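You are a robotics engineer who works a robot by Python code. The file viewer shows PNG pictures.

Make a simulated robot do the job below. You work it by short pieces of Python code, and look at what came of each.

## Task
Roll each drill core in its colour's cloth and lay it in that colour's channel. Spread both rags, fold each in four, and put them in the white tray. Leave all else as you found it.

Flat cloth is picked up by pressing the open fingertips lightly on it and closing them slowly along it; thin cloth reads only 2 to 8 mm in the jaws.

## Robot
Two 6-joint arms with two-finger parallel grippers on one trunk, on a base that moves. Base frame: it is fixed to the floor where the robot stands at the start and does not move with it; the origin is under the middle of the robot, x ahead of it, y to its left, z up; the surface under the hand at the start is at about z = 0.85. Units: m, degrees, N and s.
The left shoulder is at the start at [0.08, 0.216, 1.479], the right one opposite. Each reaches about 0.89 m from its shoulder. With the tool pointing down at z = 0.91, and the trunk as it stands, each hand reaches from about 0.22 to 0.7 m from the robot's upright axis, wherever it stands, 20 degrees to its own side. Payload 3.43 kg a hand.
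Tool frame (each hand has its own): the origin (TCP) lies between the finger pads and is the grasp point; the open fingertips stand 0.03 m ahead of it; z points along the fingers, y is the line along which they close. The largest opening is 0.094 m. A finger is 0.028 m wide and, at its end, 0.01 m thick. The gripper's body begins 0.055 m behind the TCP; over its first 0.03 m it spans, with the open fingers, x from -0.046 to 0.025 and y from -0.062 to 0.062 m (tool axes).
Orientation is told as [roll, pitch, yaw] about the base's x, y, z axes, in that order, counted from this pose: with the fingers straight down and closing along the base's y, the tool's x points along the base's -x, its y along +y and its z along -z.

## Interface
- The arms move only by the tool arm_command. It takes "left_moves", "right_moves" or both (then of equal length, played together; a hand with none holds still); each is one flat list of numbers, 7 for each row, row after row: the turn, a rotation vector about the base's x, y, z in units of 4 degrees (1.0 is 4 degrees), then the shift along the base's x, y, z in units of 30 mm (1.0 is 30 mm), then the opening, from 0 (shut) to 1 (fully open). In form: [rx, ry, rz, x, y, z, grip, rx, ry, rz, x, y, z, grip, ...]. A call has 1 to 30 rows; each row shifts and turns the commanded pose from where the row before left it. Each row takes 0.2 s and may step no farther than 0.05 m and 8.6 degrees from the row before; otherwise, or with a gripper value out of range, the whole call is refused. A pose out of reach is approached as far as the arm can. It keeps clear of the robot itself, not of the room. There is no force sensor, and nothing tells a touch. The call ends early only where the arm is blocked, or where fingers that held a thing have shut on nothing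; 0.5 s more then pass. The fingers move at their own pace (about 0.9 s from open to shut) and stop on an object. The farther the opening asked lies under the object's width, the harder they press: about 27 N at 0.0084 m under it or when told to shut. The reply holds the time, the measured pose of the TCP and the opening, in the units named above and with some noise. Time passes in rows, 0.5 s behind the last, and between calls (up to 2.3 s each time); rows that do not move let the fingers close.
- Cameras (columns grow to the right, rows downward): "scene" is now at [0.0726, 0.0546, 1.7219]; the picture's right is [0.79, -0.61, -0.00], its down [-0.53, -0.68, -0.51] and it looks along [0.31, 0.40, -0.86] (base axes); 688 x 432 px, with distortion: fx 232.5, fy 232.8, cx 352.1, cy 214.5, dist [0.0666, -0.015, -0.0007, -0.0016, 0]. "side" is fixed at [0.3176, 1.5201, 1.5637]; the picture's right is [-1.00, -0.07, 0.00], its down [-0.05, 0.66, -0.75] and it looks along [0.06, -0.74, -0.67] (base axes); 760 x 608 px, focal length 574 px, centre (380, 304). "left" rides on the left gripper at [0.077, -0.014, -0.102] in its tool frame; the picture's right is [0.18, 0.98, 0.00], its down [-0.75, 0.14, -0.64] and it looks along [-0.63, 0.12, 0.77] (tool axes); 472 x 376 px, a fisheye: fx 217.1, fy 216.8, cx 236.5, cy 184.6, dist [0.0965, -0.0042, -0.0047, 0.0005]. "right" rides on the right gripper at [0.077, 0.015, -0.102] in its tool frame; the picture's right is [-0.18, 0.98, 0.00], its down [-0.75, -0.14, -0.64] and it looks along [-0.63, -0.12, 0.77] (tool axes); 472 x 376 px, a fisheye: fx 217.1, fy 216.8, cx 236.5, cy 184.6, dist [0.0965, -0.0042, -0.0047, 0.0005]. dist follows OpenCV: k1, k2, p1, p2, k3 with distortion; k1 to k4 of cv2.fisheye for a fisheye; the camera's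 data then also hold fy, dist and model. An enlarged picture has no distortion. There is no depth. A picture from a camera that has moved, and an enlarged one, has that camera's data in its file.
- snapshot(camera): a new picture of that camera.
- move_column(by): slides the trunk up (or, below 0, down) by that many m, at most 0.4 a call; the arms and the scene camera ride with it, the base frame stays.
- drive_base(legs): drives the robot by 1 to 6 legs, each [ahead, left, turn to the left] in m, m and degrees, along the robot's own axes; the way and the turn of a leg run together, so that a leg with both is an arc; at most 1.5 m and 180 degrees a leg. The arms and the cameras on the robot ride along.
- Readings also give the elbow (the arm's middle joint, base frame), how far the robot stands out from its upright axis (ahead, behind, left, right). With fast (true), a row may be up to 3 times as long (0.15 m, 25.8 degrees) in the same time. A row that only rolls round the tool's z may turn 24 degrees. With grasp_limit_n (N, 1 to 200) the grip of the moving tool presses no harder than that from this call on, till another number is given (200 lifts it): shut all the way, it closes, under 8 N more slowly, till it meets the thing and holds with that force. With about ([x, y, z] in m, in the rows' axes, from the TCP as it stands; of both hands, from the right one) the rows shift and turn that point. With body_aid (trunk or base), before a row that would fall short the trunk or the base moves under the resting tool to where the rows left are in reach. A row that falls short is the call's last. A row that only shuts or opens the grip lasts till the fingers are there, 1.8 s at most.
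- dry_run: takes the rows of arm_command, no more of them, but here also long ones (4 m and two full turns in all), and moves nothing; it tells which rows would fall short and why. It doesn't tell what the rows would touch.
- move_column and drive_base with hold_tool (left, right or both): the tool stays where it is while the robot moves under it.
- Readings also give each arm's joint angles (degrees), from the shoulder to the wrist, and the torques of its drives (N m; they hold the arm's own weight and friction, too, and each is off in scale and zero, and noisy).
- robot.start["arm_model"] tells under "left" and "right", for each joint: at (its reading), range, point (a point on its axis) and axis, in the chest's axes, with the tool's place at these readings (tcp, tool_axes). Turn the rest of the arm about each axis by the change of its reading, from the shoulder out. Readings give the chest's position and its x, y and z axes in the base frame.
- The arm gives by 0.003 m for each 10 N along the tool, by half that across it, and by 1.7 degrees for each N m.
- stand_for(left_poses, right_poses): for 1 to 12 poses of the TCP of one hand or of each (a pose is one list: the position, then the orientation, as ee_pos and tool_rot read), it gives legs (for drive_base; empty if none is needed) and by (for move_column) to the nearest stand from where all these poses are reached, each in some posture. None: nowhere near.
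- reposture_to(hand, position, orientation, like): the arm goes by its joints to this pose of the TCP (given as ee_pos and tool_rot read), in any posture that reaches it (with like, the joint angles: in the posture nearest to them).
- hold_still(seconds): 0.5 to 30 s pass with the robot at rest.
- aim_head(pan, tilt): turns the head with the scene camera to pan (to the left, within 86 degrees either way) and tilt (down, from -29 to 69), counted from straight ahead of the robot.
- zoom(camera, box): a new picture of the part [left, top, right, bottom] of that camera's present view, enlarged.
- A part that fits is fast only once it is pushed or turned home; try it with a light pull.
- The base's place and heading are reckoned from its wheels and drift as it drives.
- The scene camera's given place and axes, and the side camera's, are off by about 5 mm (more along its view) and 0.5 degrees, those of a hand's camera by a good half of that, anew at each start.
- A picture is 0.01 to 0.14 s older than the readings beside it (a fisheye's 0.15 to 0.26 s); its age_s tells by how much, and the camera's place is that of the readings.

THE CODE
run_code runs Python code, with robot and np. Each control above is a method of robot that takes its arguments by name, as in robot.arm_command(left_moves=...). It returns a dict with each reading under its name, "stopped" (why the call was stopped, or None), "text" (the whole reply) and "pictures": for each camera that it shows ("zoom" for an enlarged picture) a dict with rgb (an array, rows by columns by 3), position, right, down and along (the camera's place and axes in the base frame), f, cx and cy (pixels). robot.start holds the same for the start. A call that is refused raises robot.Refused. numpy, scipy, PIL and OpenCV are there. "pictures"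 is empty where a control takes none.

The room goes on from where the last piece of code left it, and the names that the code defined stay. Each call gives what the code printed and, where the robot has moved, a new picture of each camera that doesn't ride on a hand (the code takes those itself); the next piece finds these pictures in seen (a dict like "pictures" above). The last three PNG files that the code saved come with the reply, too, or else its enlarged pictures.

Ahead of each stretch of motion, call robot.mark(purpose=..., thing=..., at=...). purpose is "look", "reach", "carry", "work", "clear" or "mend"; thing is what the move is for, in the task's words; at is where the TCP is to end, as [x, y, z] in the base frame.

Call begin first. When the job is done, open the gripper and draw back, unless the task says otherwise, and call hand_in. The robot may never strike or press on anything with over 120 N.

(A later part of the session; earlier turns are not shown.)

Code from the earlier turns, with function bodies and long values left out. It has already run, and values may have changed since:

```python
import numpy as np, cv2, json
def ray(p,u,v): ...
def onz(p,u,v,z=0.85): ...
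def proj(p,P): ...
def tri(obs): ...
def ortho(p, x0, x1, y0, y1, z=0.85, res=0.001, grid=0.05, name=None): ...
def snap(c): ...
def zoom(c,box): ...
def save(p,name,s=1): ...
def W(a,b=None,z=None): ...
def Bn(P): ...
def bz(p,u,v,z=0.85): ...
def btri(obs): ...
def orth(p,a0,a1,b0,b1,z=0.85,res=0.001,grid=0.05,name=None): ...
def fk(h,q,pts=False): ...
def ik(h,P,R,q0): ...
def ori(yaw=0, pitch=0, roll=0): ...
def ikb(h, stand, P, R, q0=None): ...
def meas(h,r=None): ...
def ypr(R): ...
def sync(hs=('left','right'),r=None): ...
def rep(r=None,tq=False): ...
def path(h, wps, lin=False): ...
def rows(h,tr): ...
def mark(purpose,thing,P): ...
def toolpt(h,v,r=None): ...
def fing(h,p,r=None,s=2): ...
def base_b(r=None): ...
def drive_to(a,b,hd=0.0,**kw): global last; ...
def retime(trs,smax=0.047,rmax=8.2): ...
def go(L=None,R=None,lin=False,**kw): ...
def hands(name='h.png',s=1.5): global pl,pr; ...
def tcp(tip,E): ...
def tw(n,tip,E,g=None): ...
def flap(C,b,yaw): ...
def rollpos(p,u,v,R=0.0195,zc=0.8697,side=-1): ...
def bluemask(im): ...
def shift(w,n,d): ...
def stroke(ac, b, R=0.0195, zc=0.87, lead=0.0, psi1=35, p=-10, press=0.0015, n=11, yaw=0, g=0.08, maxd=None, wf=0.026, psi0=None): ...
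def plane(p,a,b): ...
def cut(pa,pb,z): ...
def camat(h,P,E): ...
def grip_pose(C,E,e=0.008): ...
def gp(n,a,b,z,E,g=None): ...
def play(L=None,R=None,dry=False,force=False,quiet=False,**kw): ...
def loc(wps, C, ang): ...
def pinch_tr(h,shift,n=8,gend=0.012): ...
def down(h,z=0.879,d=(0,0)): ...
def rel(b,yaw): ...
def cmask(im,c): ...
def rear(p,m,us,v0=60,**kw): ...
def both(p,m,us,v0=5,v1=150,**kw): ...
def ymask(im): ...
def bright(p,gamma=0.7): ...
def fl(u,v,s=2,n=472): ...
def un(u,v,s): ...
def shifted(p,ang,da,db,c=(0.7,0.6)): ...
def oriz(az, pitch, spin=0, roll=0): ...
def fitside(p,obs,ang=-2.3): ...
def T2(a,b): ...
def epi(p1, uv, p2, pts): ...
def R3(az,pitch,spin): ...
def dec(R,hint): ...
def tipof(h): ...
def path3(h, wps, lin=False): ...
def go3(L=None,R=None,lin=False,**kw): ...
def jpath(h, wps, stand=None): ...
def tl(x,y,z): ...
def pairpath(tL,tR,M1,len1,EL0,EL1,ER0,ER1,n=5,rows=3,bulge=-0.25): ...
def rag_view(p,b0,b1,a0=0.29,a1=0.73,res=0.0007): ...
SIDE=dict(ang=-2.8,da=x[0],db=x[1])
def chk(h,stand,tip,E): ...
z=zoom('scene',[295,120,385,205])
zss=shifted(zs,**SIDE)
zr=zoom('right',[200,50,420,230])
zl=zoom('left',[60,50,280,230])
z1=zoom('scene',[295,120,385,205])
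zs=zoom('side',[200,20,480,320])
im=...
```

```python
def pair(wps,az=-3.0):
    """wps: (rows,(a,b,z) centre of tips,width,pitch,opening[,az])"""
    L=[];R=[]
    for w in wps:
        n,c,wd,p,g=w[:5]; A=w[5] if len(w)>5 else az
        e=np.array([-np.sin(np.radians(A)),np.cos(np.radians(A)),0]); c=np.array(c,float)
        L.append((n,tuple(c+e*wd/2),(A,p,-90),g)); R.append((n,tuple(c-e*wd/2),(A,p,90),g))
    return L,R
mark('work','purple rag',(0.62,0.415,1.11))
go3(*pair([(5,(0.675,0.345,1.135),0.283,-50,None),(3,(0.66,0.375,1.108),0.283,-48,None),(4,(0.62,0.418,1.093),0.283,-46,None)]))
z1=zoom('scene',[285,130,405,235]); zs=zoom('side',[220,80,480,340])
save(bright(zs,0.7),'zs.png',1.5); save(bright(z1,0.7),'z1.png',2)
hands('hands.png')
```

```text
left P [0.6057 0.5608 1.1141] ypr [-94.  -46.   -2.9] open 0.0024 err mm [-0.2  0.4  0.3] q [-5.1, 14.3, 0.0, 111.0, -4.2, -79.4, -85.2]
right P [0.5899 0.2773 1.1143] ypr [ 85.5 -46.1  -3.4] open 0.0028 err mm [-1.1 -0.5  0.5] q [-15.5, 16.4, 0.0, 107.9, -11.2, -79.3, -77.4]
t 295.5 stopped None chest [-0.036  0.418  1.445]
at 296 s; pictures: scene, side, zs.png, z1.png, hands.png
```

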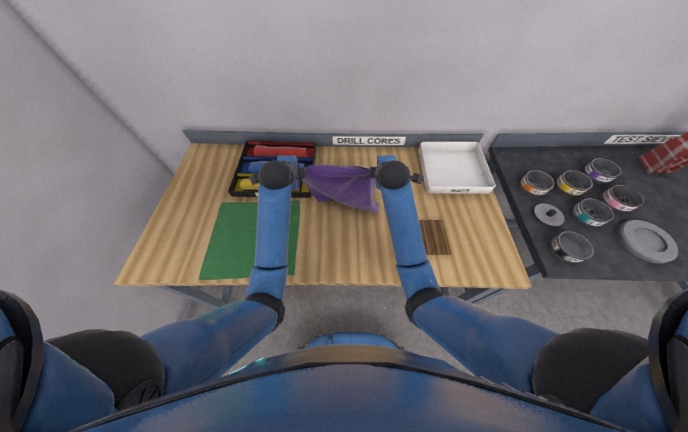

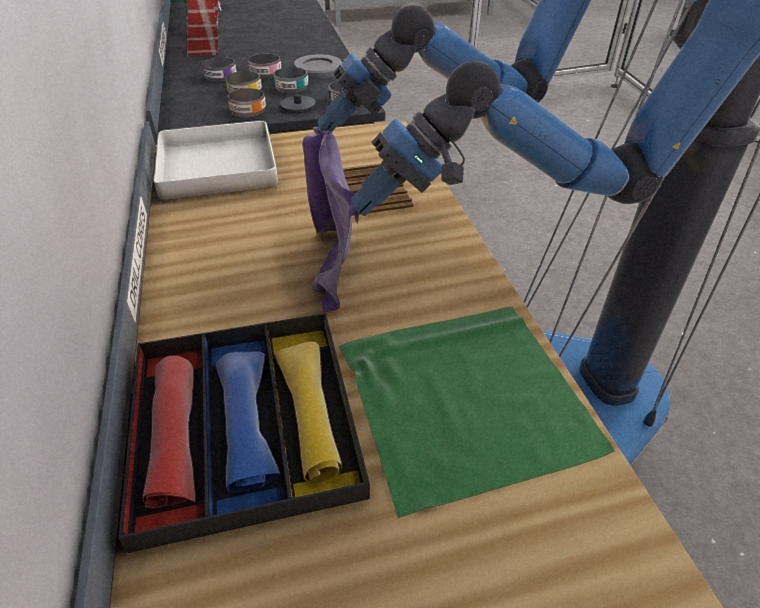

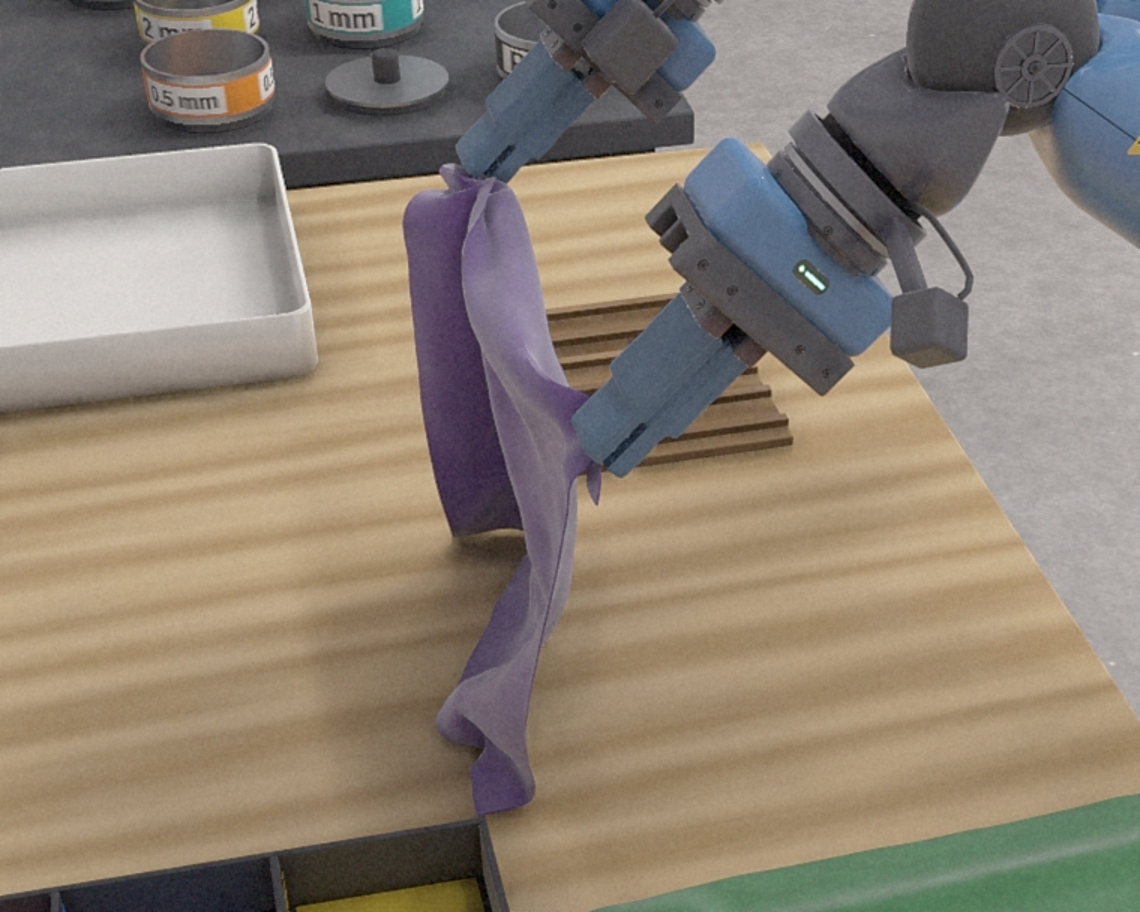

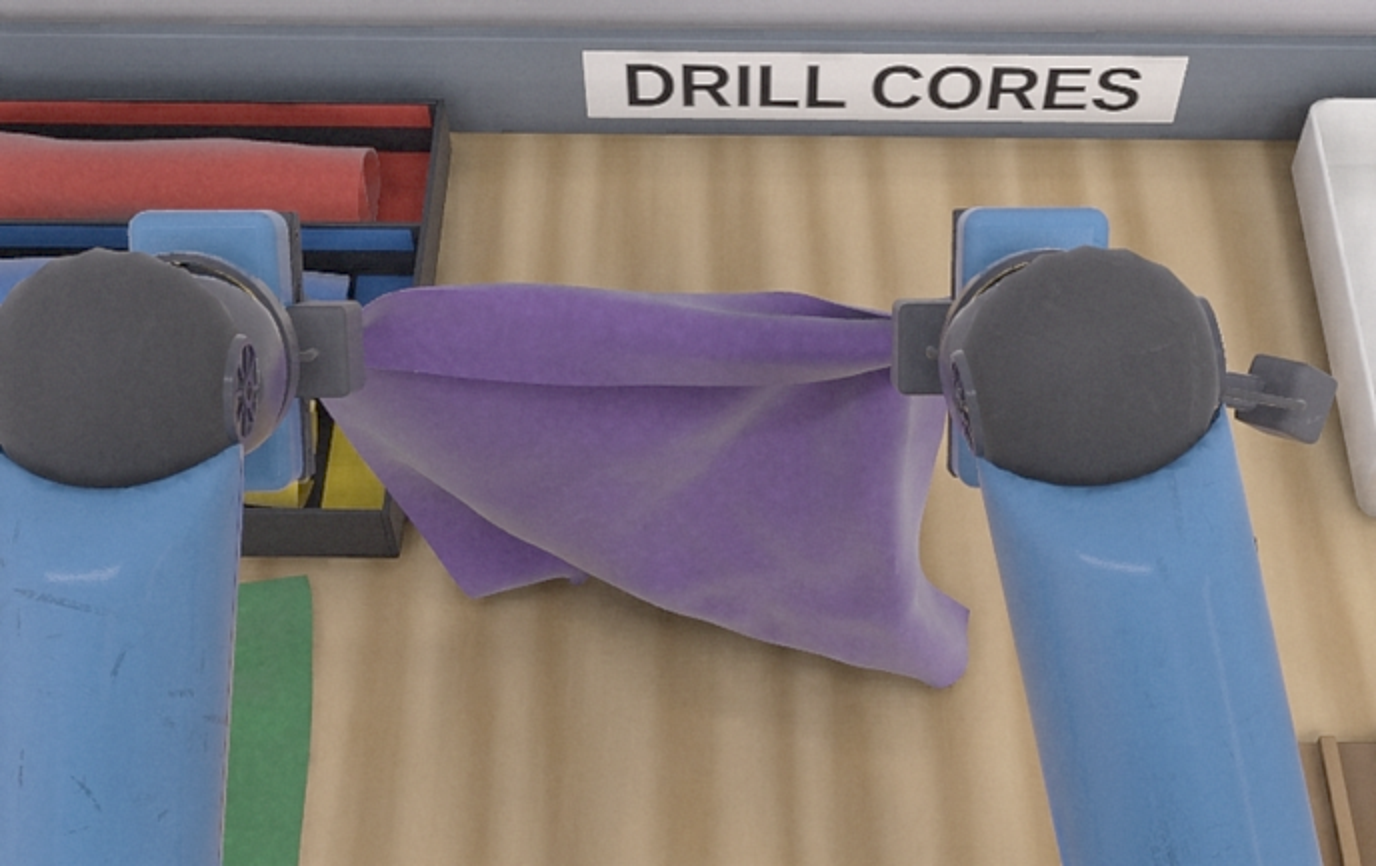

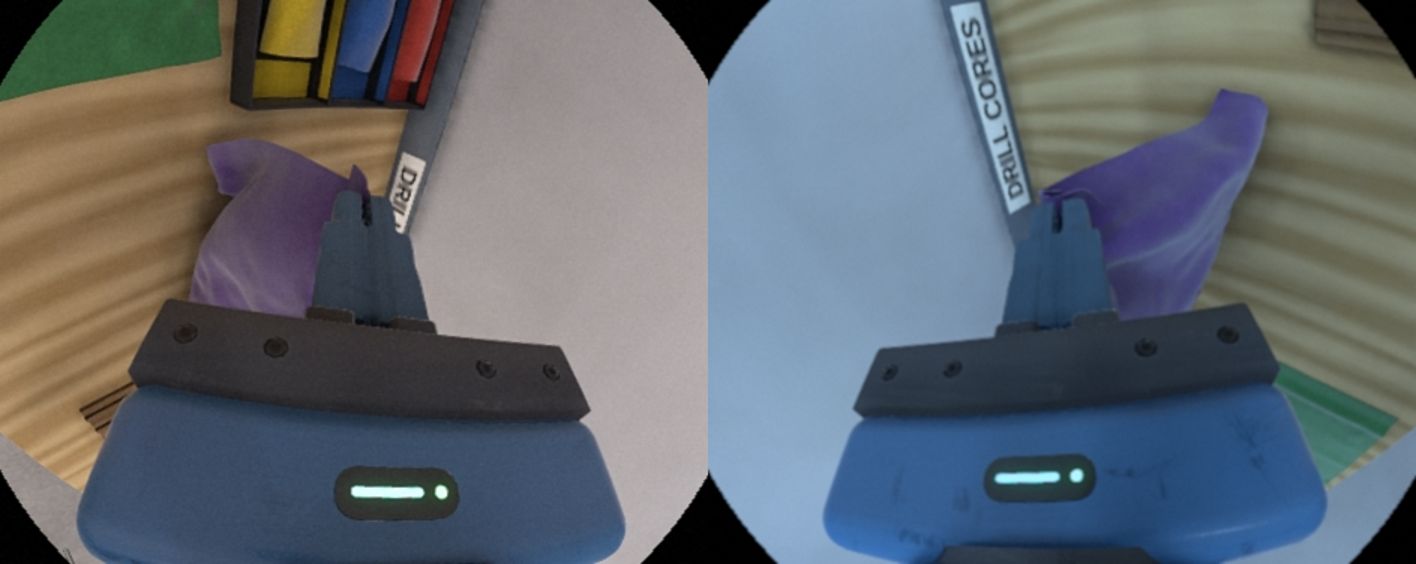

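```python
go3([(3,(0.62,0.562,1.132),(-3,-46,-90),None),(2,(0.612,0.562,1.132),None,None)],[(3,(0.607,0.282,1.095),(-3,-46,90),None),(2,(0.598,0.282,1.092),None,None)],quiet=True)
z1=zoom('scene',[285,130,405,235]); zs=zoom('side',[220,80,480,340])
save(bright(zs,0.7),'zs.png',1.5); save(bright(z1,0.7),'z1.png',2)
hands('hands.png')
```

```text
at 299 s; pictures: scene, side, zs.png, z1.png, hands.png
```

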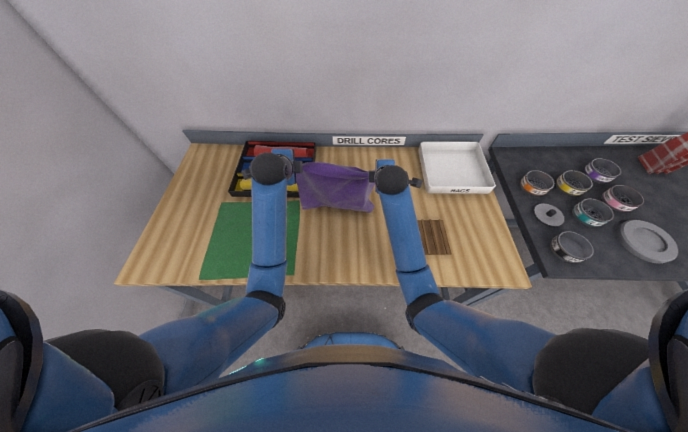

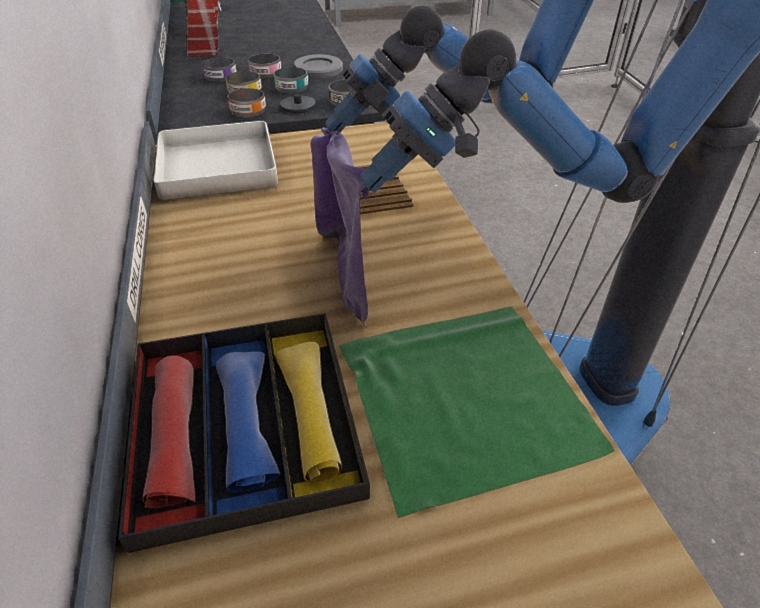

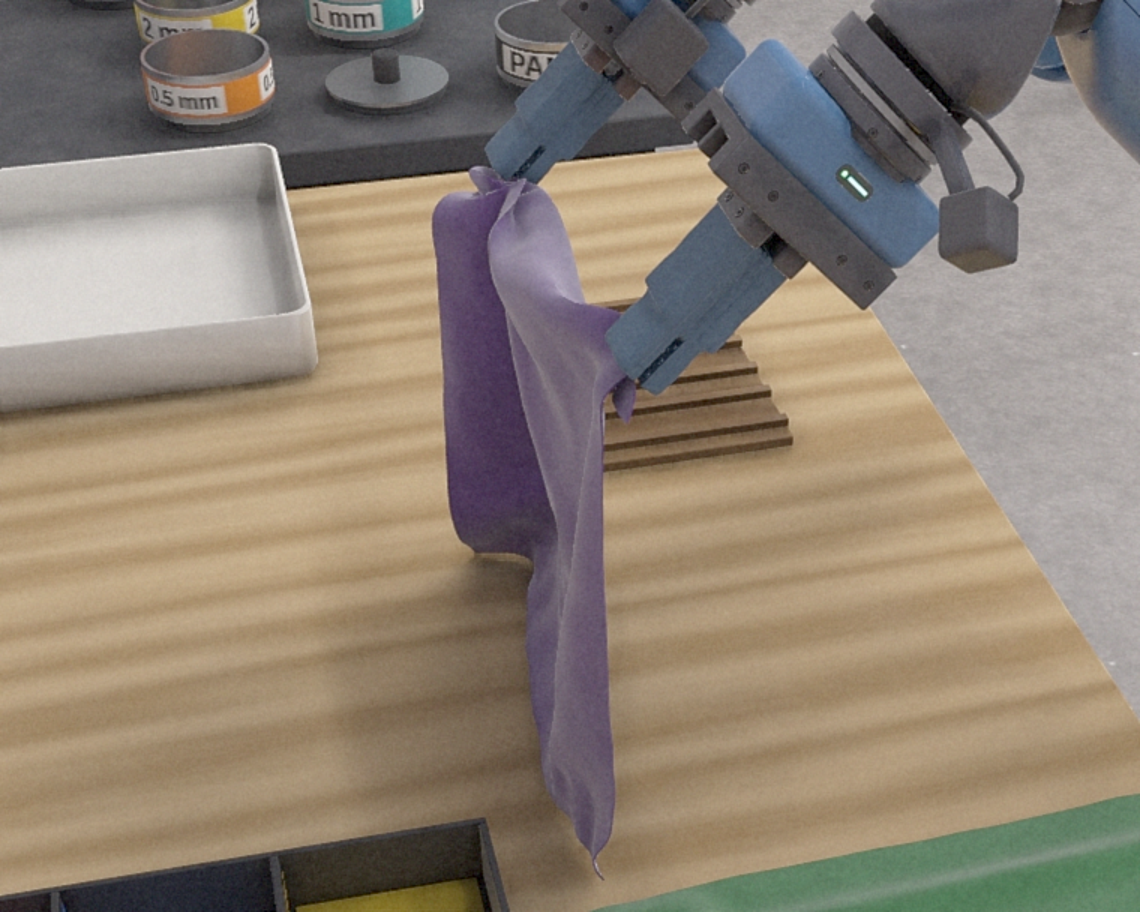

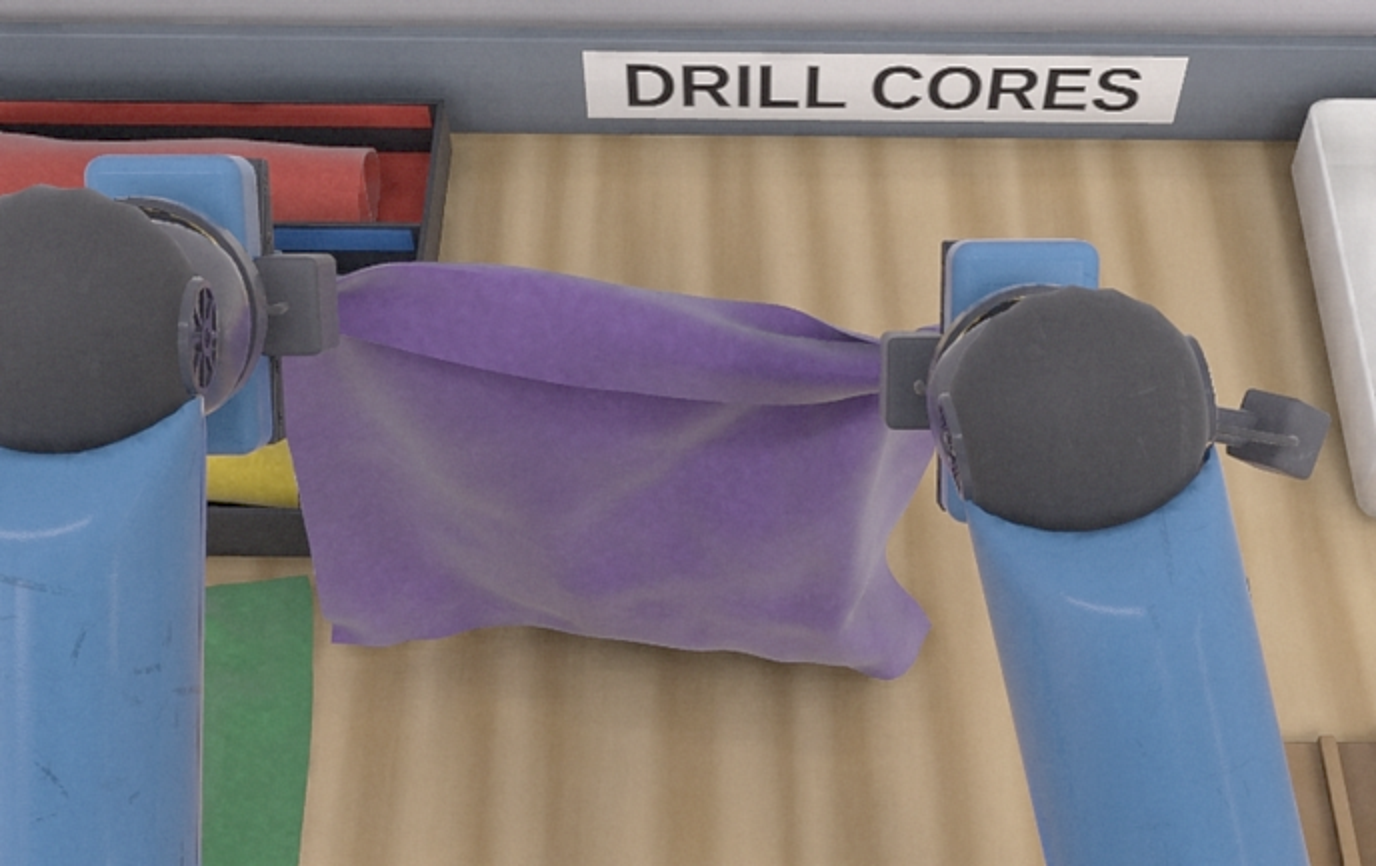

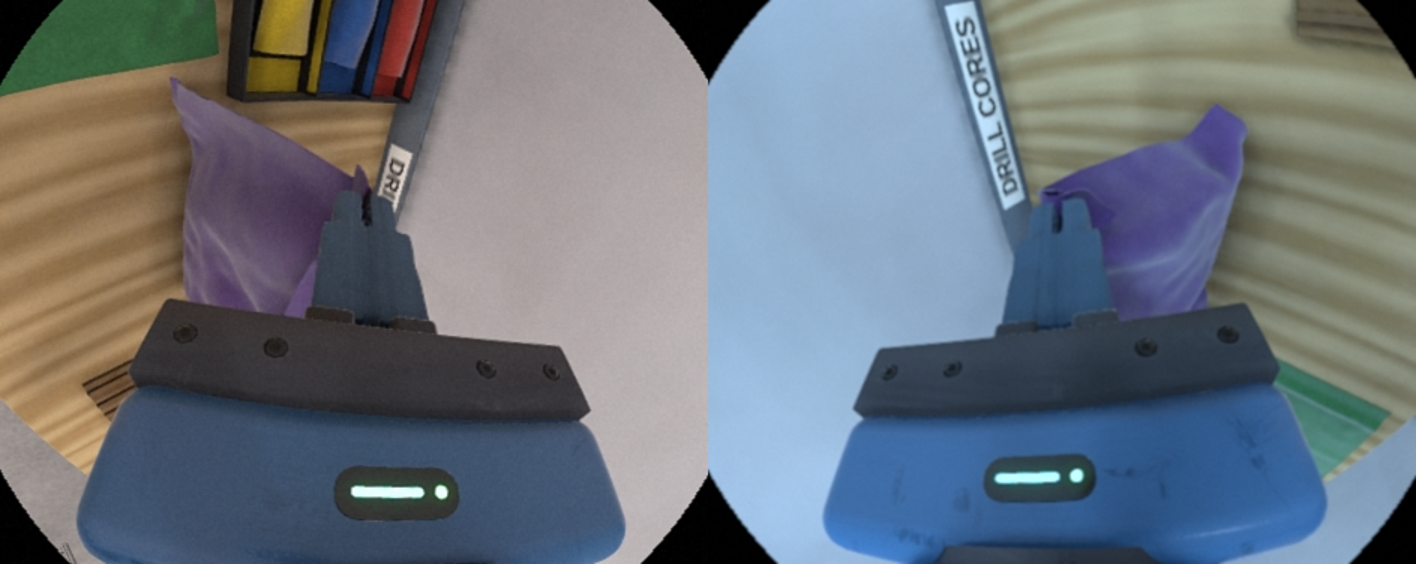

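```python
mark('work','purple rag',(0.56,0.405,0.99))
EL=lambda p:(-3,p,-90); ER=lambda p:(-3,p,90)
L=[(2,(0.635,0.55,1.158),EL(-47),None),(4,(0.745,0.485,1.150),EL(-50),None),(2,(0.75,0.485,1.135),EL(-49),None),(4,(0.727,0.532,1.128),EL(-48),None),(3,(0.685,0.535,1.085),EL(-46),None),(5,(0.567,0.545,0.975),EL(-36),None)]
R=[(2,(0.62,0.270,1.140),ER(-47),None),(4,(0.73,0.204,1.140),ER(-50),None),(2,(0.735,0.204,1.103),ER(-49),None),(4,(0.712,0.251,1.092),ER(-48),None),(3,(0.67,0.253,1.07),ER(-46),None),(5,(0.552,0.262,0.975),ER(-36),None)]
go3(L,R)
z1=zoom('scene',[280,140,410,260]); zs=zoom('side',[220,130,480,360])
save(bright(zs,0.7),'zs.png',1.5); save(bright(z1,0.7),'z1.png',2)
hands('hands.png')
```

```text
left P [0.5485 0.5463 0.9998] ypr [-93.8 -36.2  -2.4] open 0.0024 err mm [-0.9  0.4  0.5] q [-8.0, 5.0, 0.0, 105.7, -5.0, -74.7, -81.8]
right P [0.5334 0.2627 0.9996] ypr [ 86.3 -36.   -1.9] open 0.0028 err mm [-0.9 -0.2  0.3] q [-13.8, 6.6, 0.0, 103.7, -7.9, -75.2, -76.9]
t 303.3 stopped None chest [-0.037  0.418  1.445]
at 304 s; pictures: scene, side, zs.png, z1.png, hands.png
```

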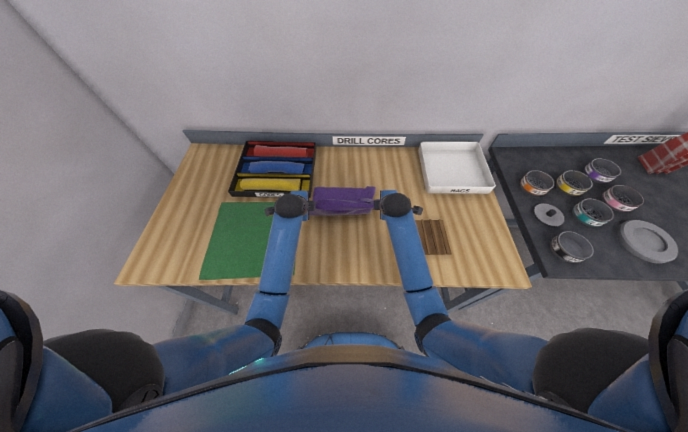

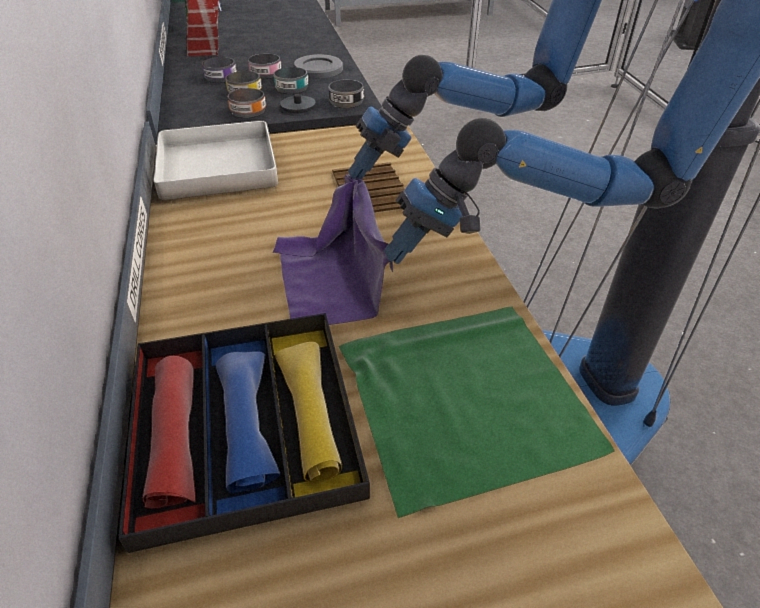

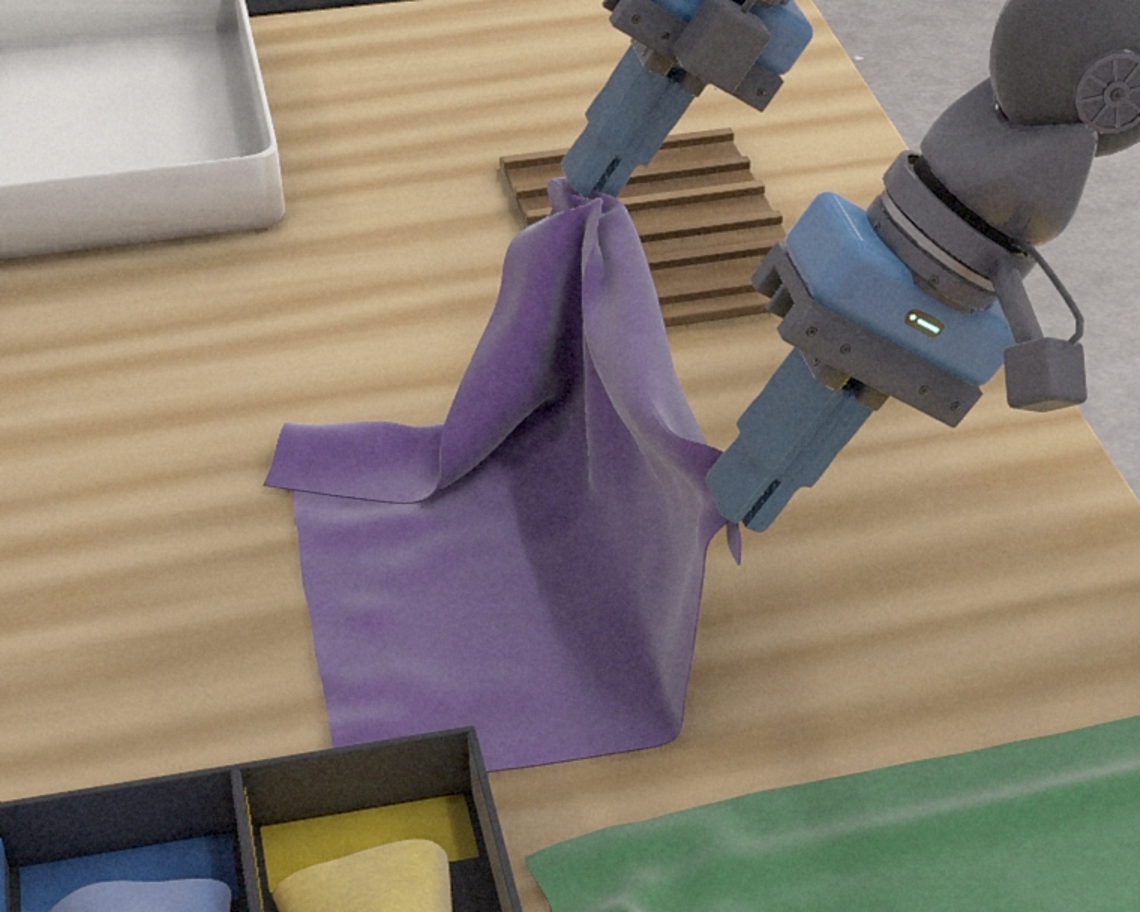

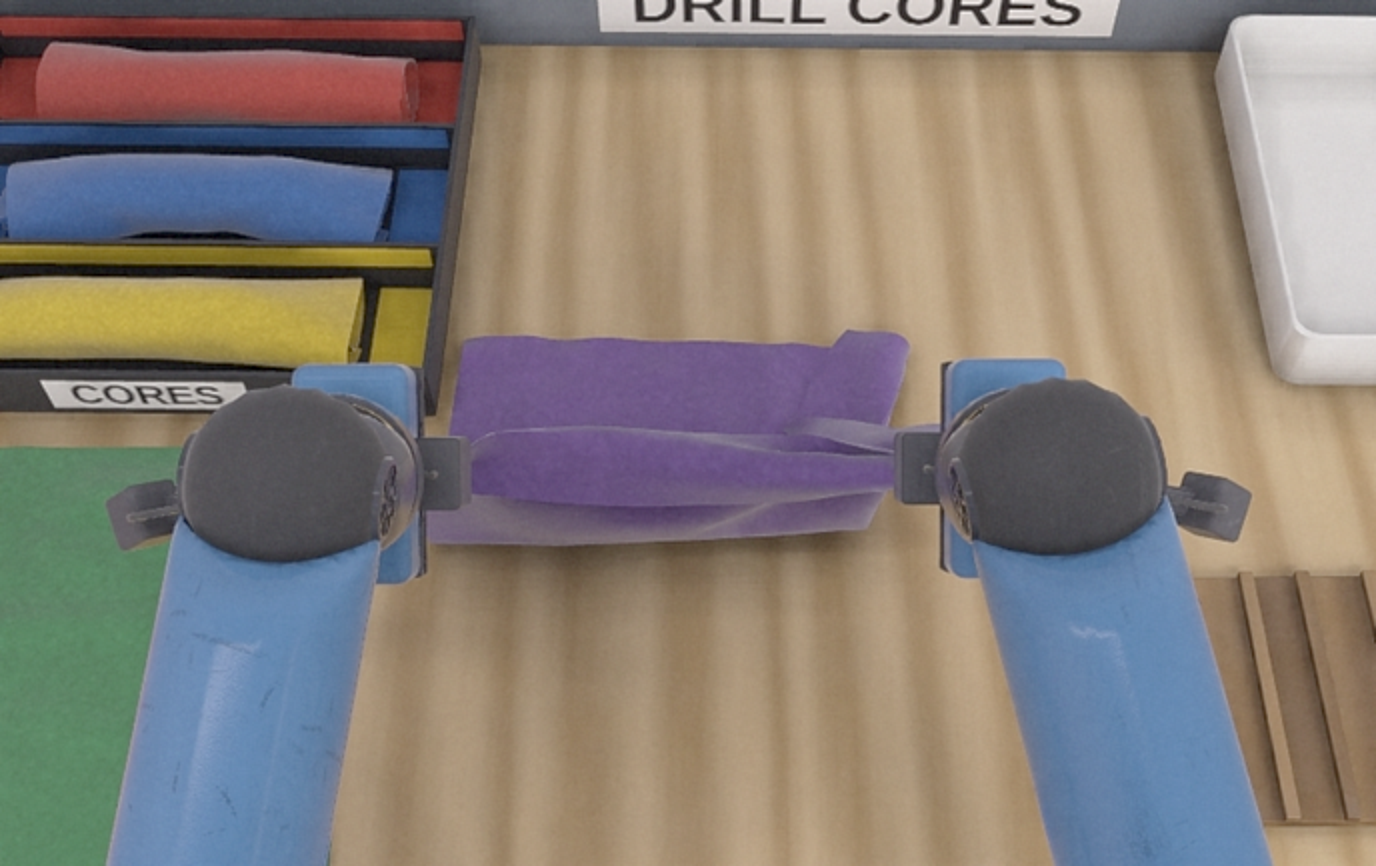

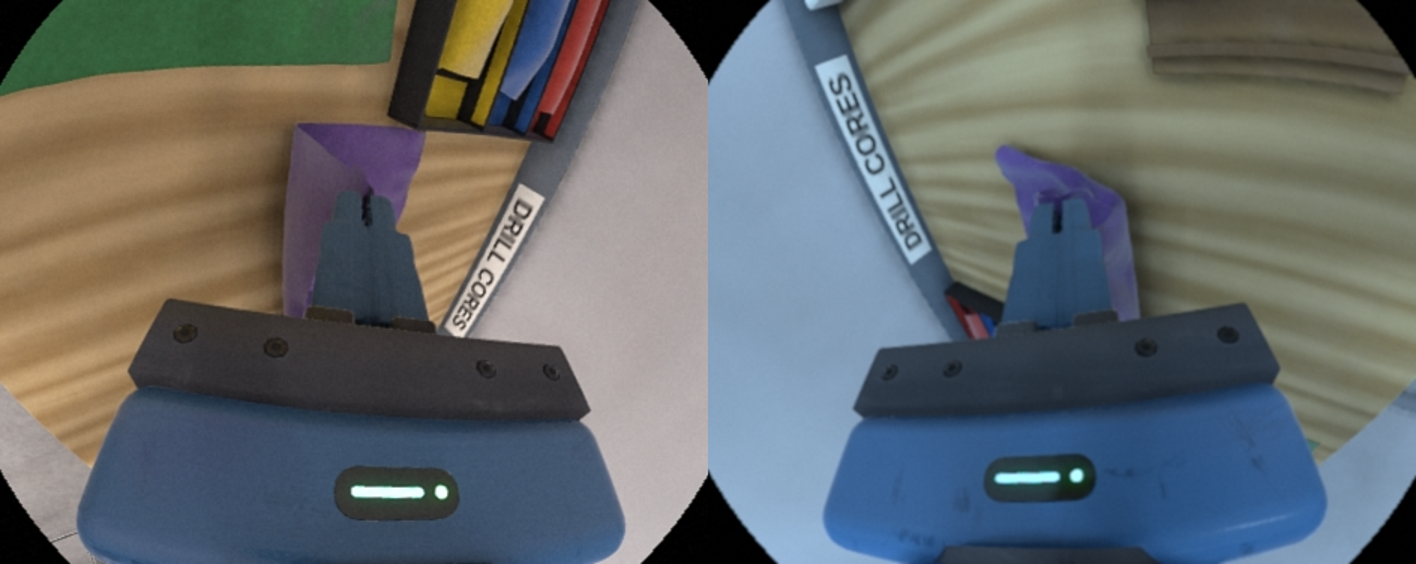

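```python
mark('work','purple rag',(0.385,0.412,0.91))
go3(*pair([(4,(0.475,0.408,0.915),0.284,-20,None),(4,(0.41,0.412,0.892),0.285,0,None),(2,(0.385,0.413,0.888),0.285,8,None)]))
z1=zoom('scene',[270,170,410,300]); zs=zoom('side',[270,150,530,380])
save(bright(zs,0.7),'zs.png',1.5); save(bright(z1,0.7),'z1.png',2)
hands('hands.png')
```

```text
left P [0.3956 0.5552 0.9186] ypr [-93.1   7.9   0.4] open 0.0024 err mm [-1.   0.1  0.9] q [-8.1, 3.2, 0.0, 99.9, 1.2, -110.9, -81.2]
right P [0.3806 0.2705 0.9184] ypr [87.   8.   0.6] open 0.0024 err mm [-1.1 -0.   0.7] q [-13.9, 4.8, 0.0, 98.0, 2.2, -110.5, -75.9]
t 306.3 stopped None chest [-0.037  0.418  1.445]
at 307 s; pictures: scene, side, zs.png, z1.png, hands.png
```

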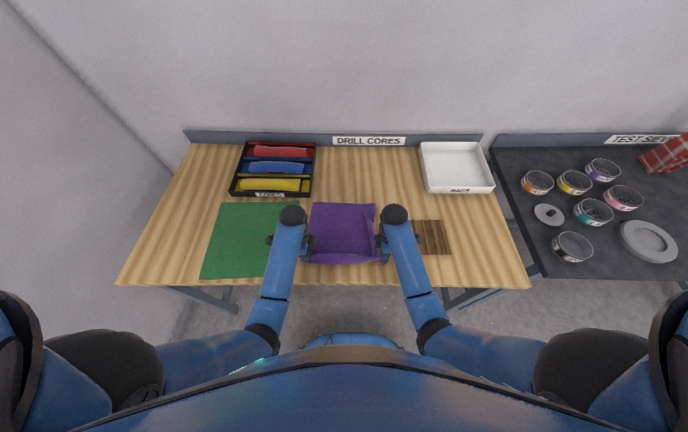

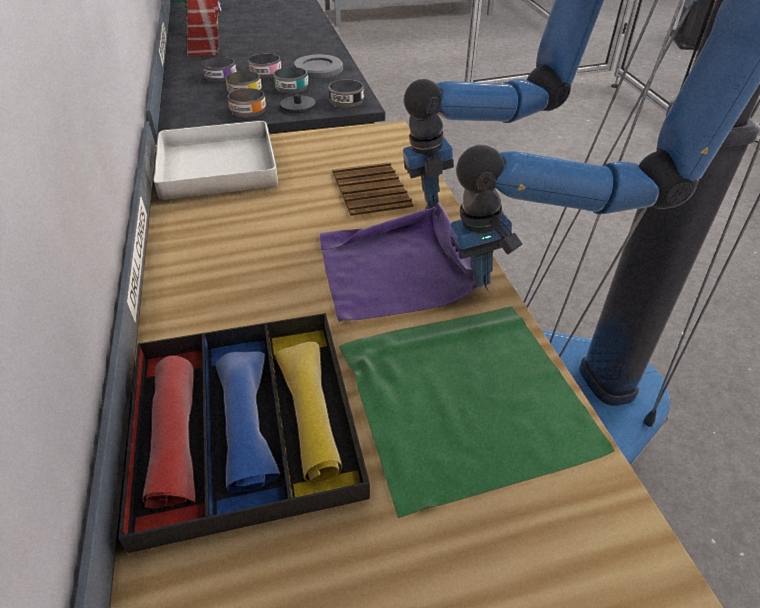

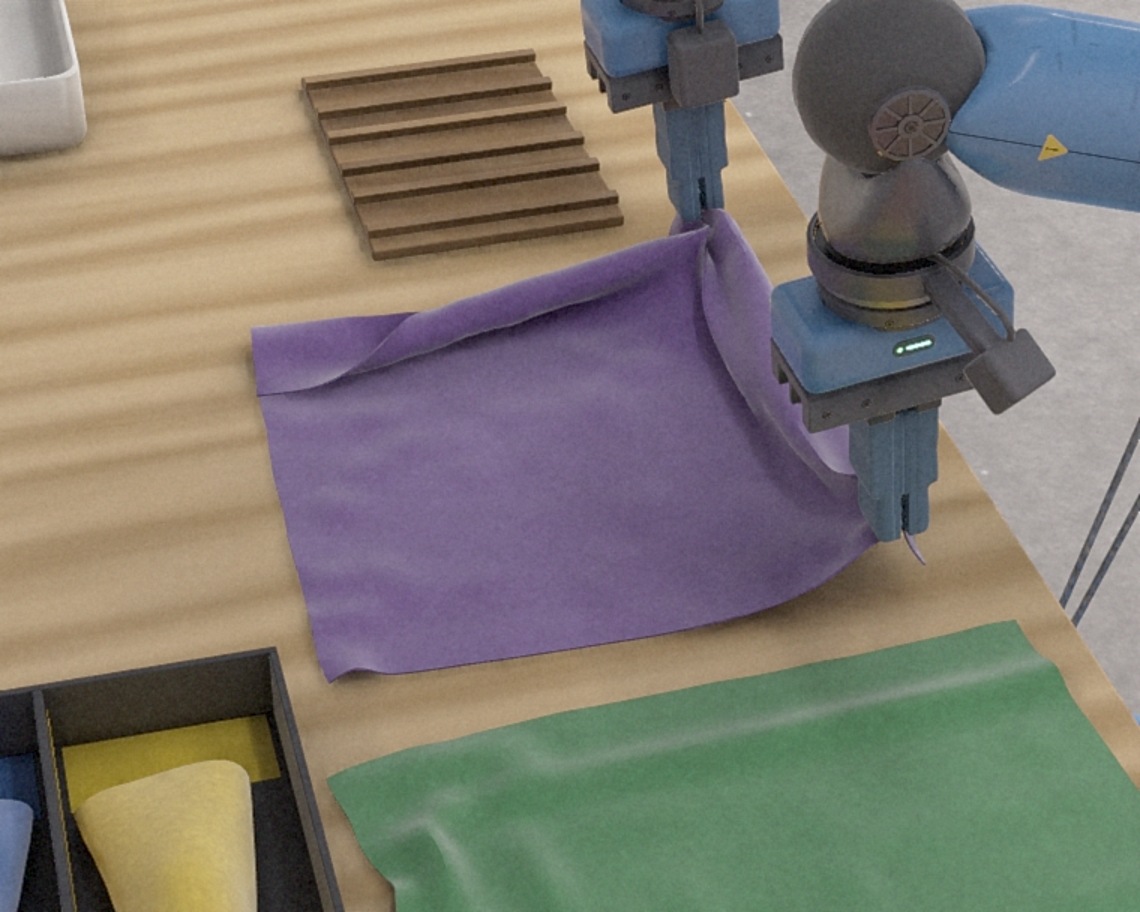

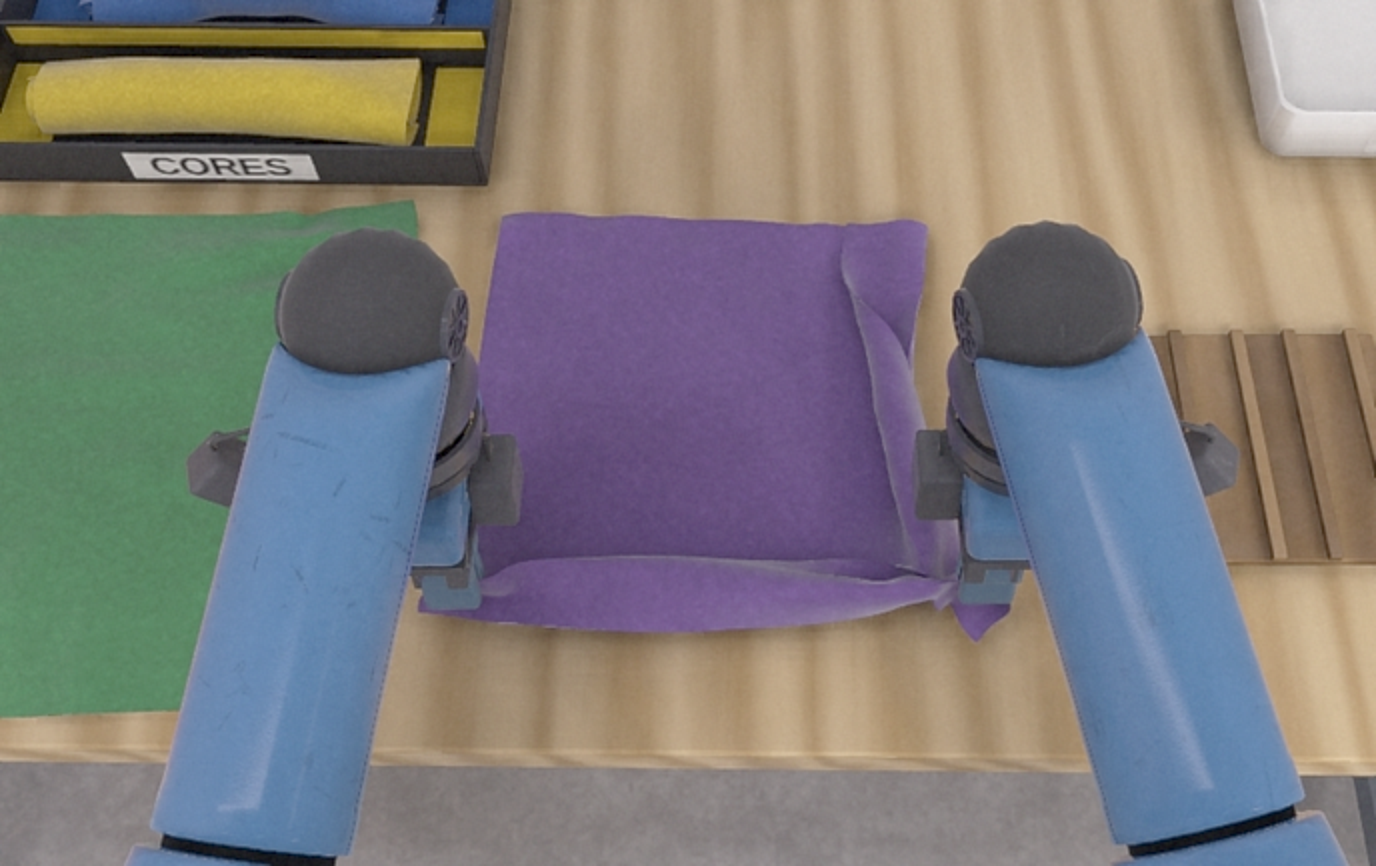

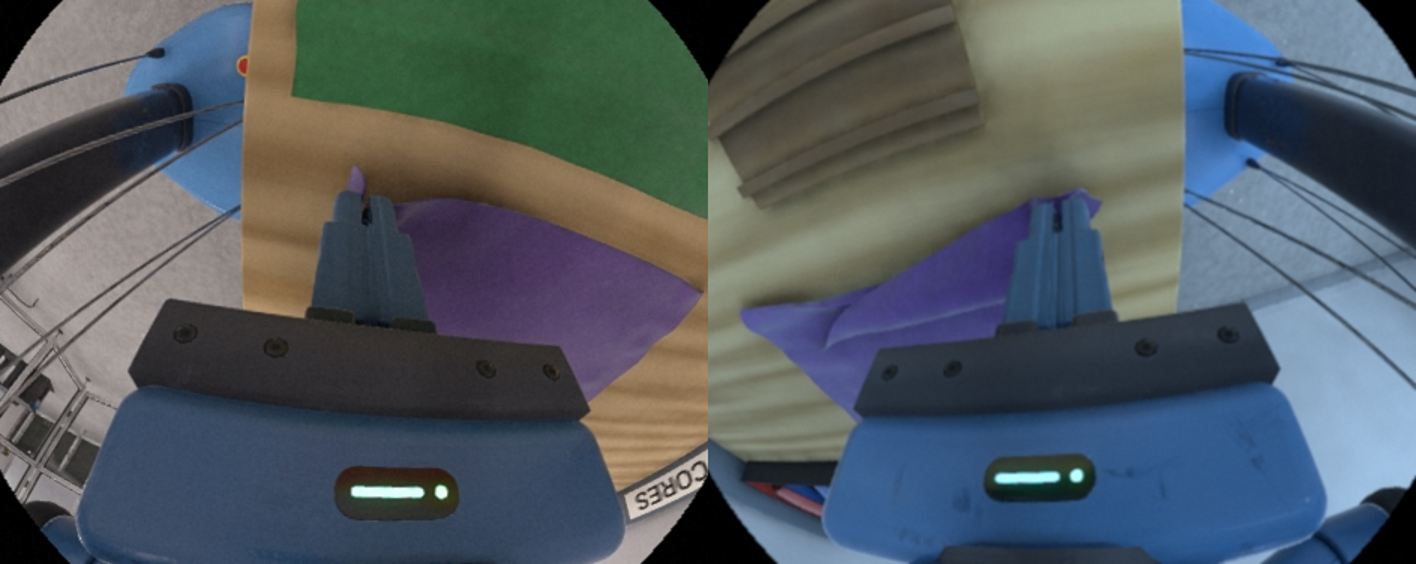

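```python
mark('work','purple rag',(0.36,0.413,0.88))
go3(*pair([(3,(0.386,0.413,0.860),0.286,2,None),(2,(0.387,0.413,0.8505),0.287,0,None)]),quiet=True)
mark('clear','purple rag',(0.355,0.413,0.92))
go3(*pair([(2,(0.381,0.413,0.8505),0.288,0,0.012),(6,(0.358,0.413,0.8508),0.293,0,0.036),(1,(0.355,0.413,0.853),0.294,0,0.036),(3,(0.352,0.413,0.895),0.30,-5,0.036)]),lin=True)
z1=zoom('scene',[270,170,410,300]); zs=zoom('side',[270,150,530,380])
save(bright(zs,0.7),'zs.png',1.5); save(bright(z1,0.7),'z1.png',2)
hands('hands.png')
```

```text
left P [0.3563 0.5634 0.9255] ypr [-93.   -4.8  -0.5] open 0.036 err mm [-0.9  0.5  0.6] q [-9.2, -10.0, 0.0, 115.2, -0.6, -100.5, -80.5]
right P [0.3411 0.2629 0.9255] ypr [87.  -5.  -0.2] open 0.036 err mm [-0.5 -0.4  0.6] q [-16.0, -8.3, 0.0, 113.7, -1.3, -100.5, -74.7]
t 310.9 stopped None chest [-0.036  0.418  1.445]
at 311 s; pictures: scene, side, zs.png, z1.png, hands.png
```

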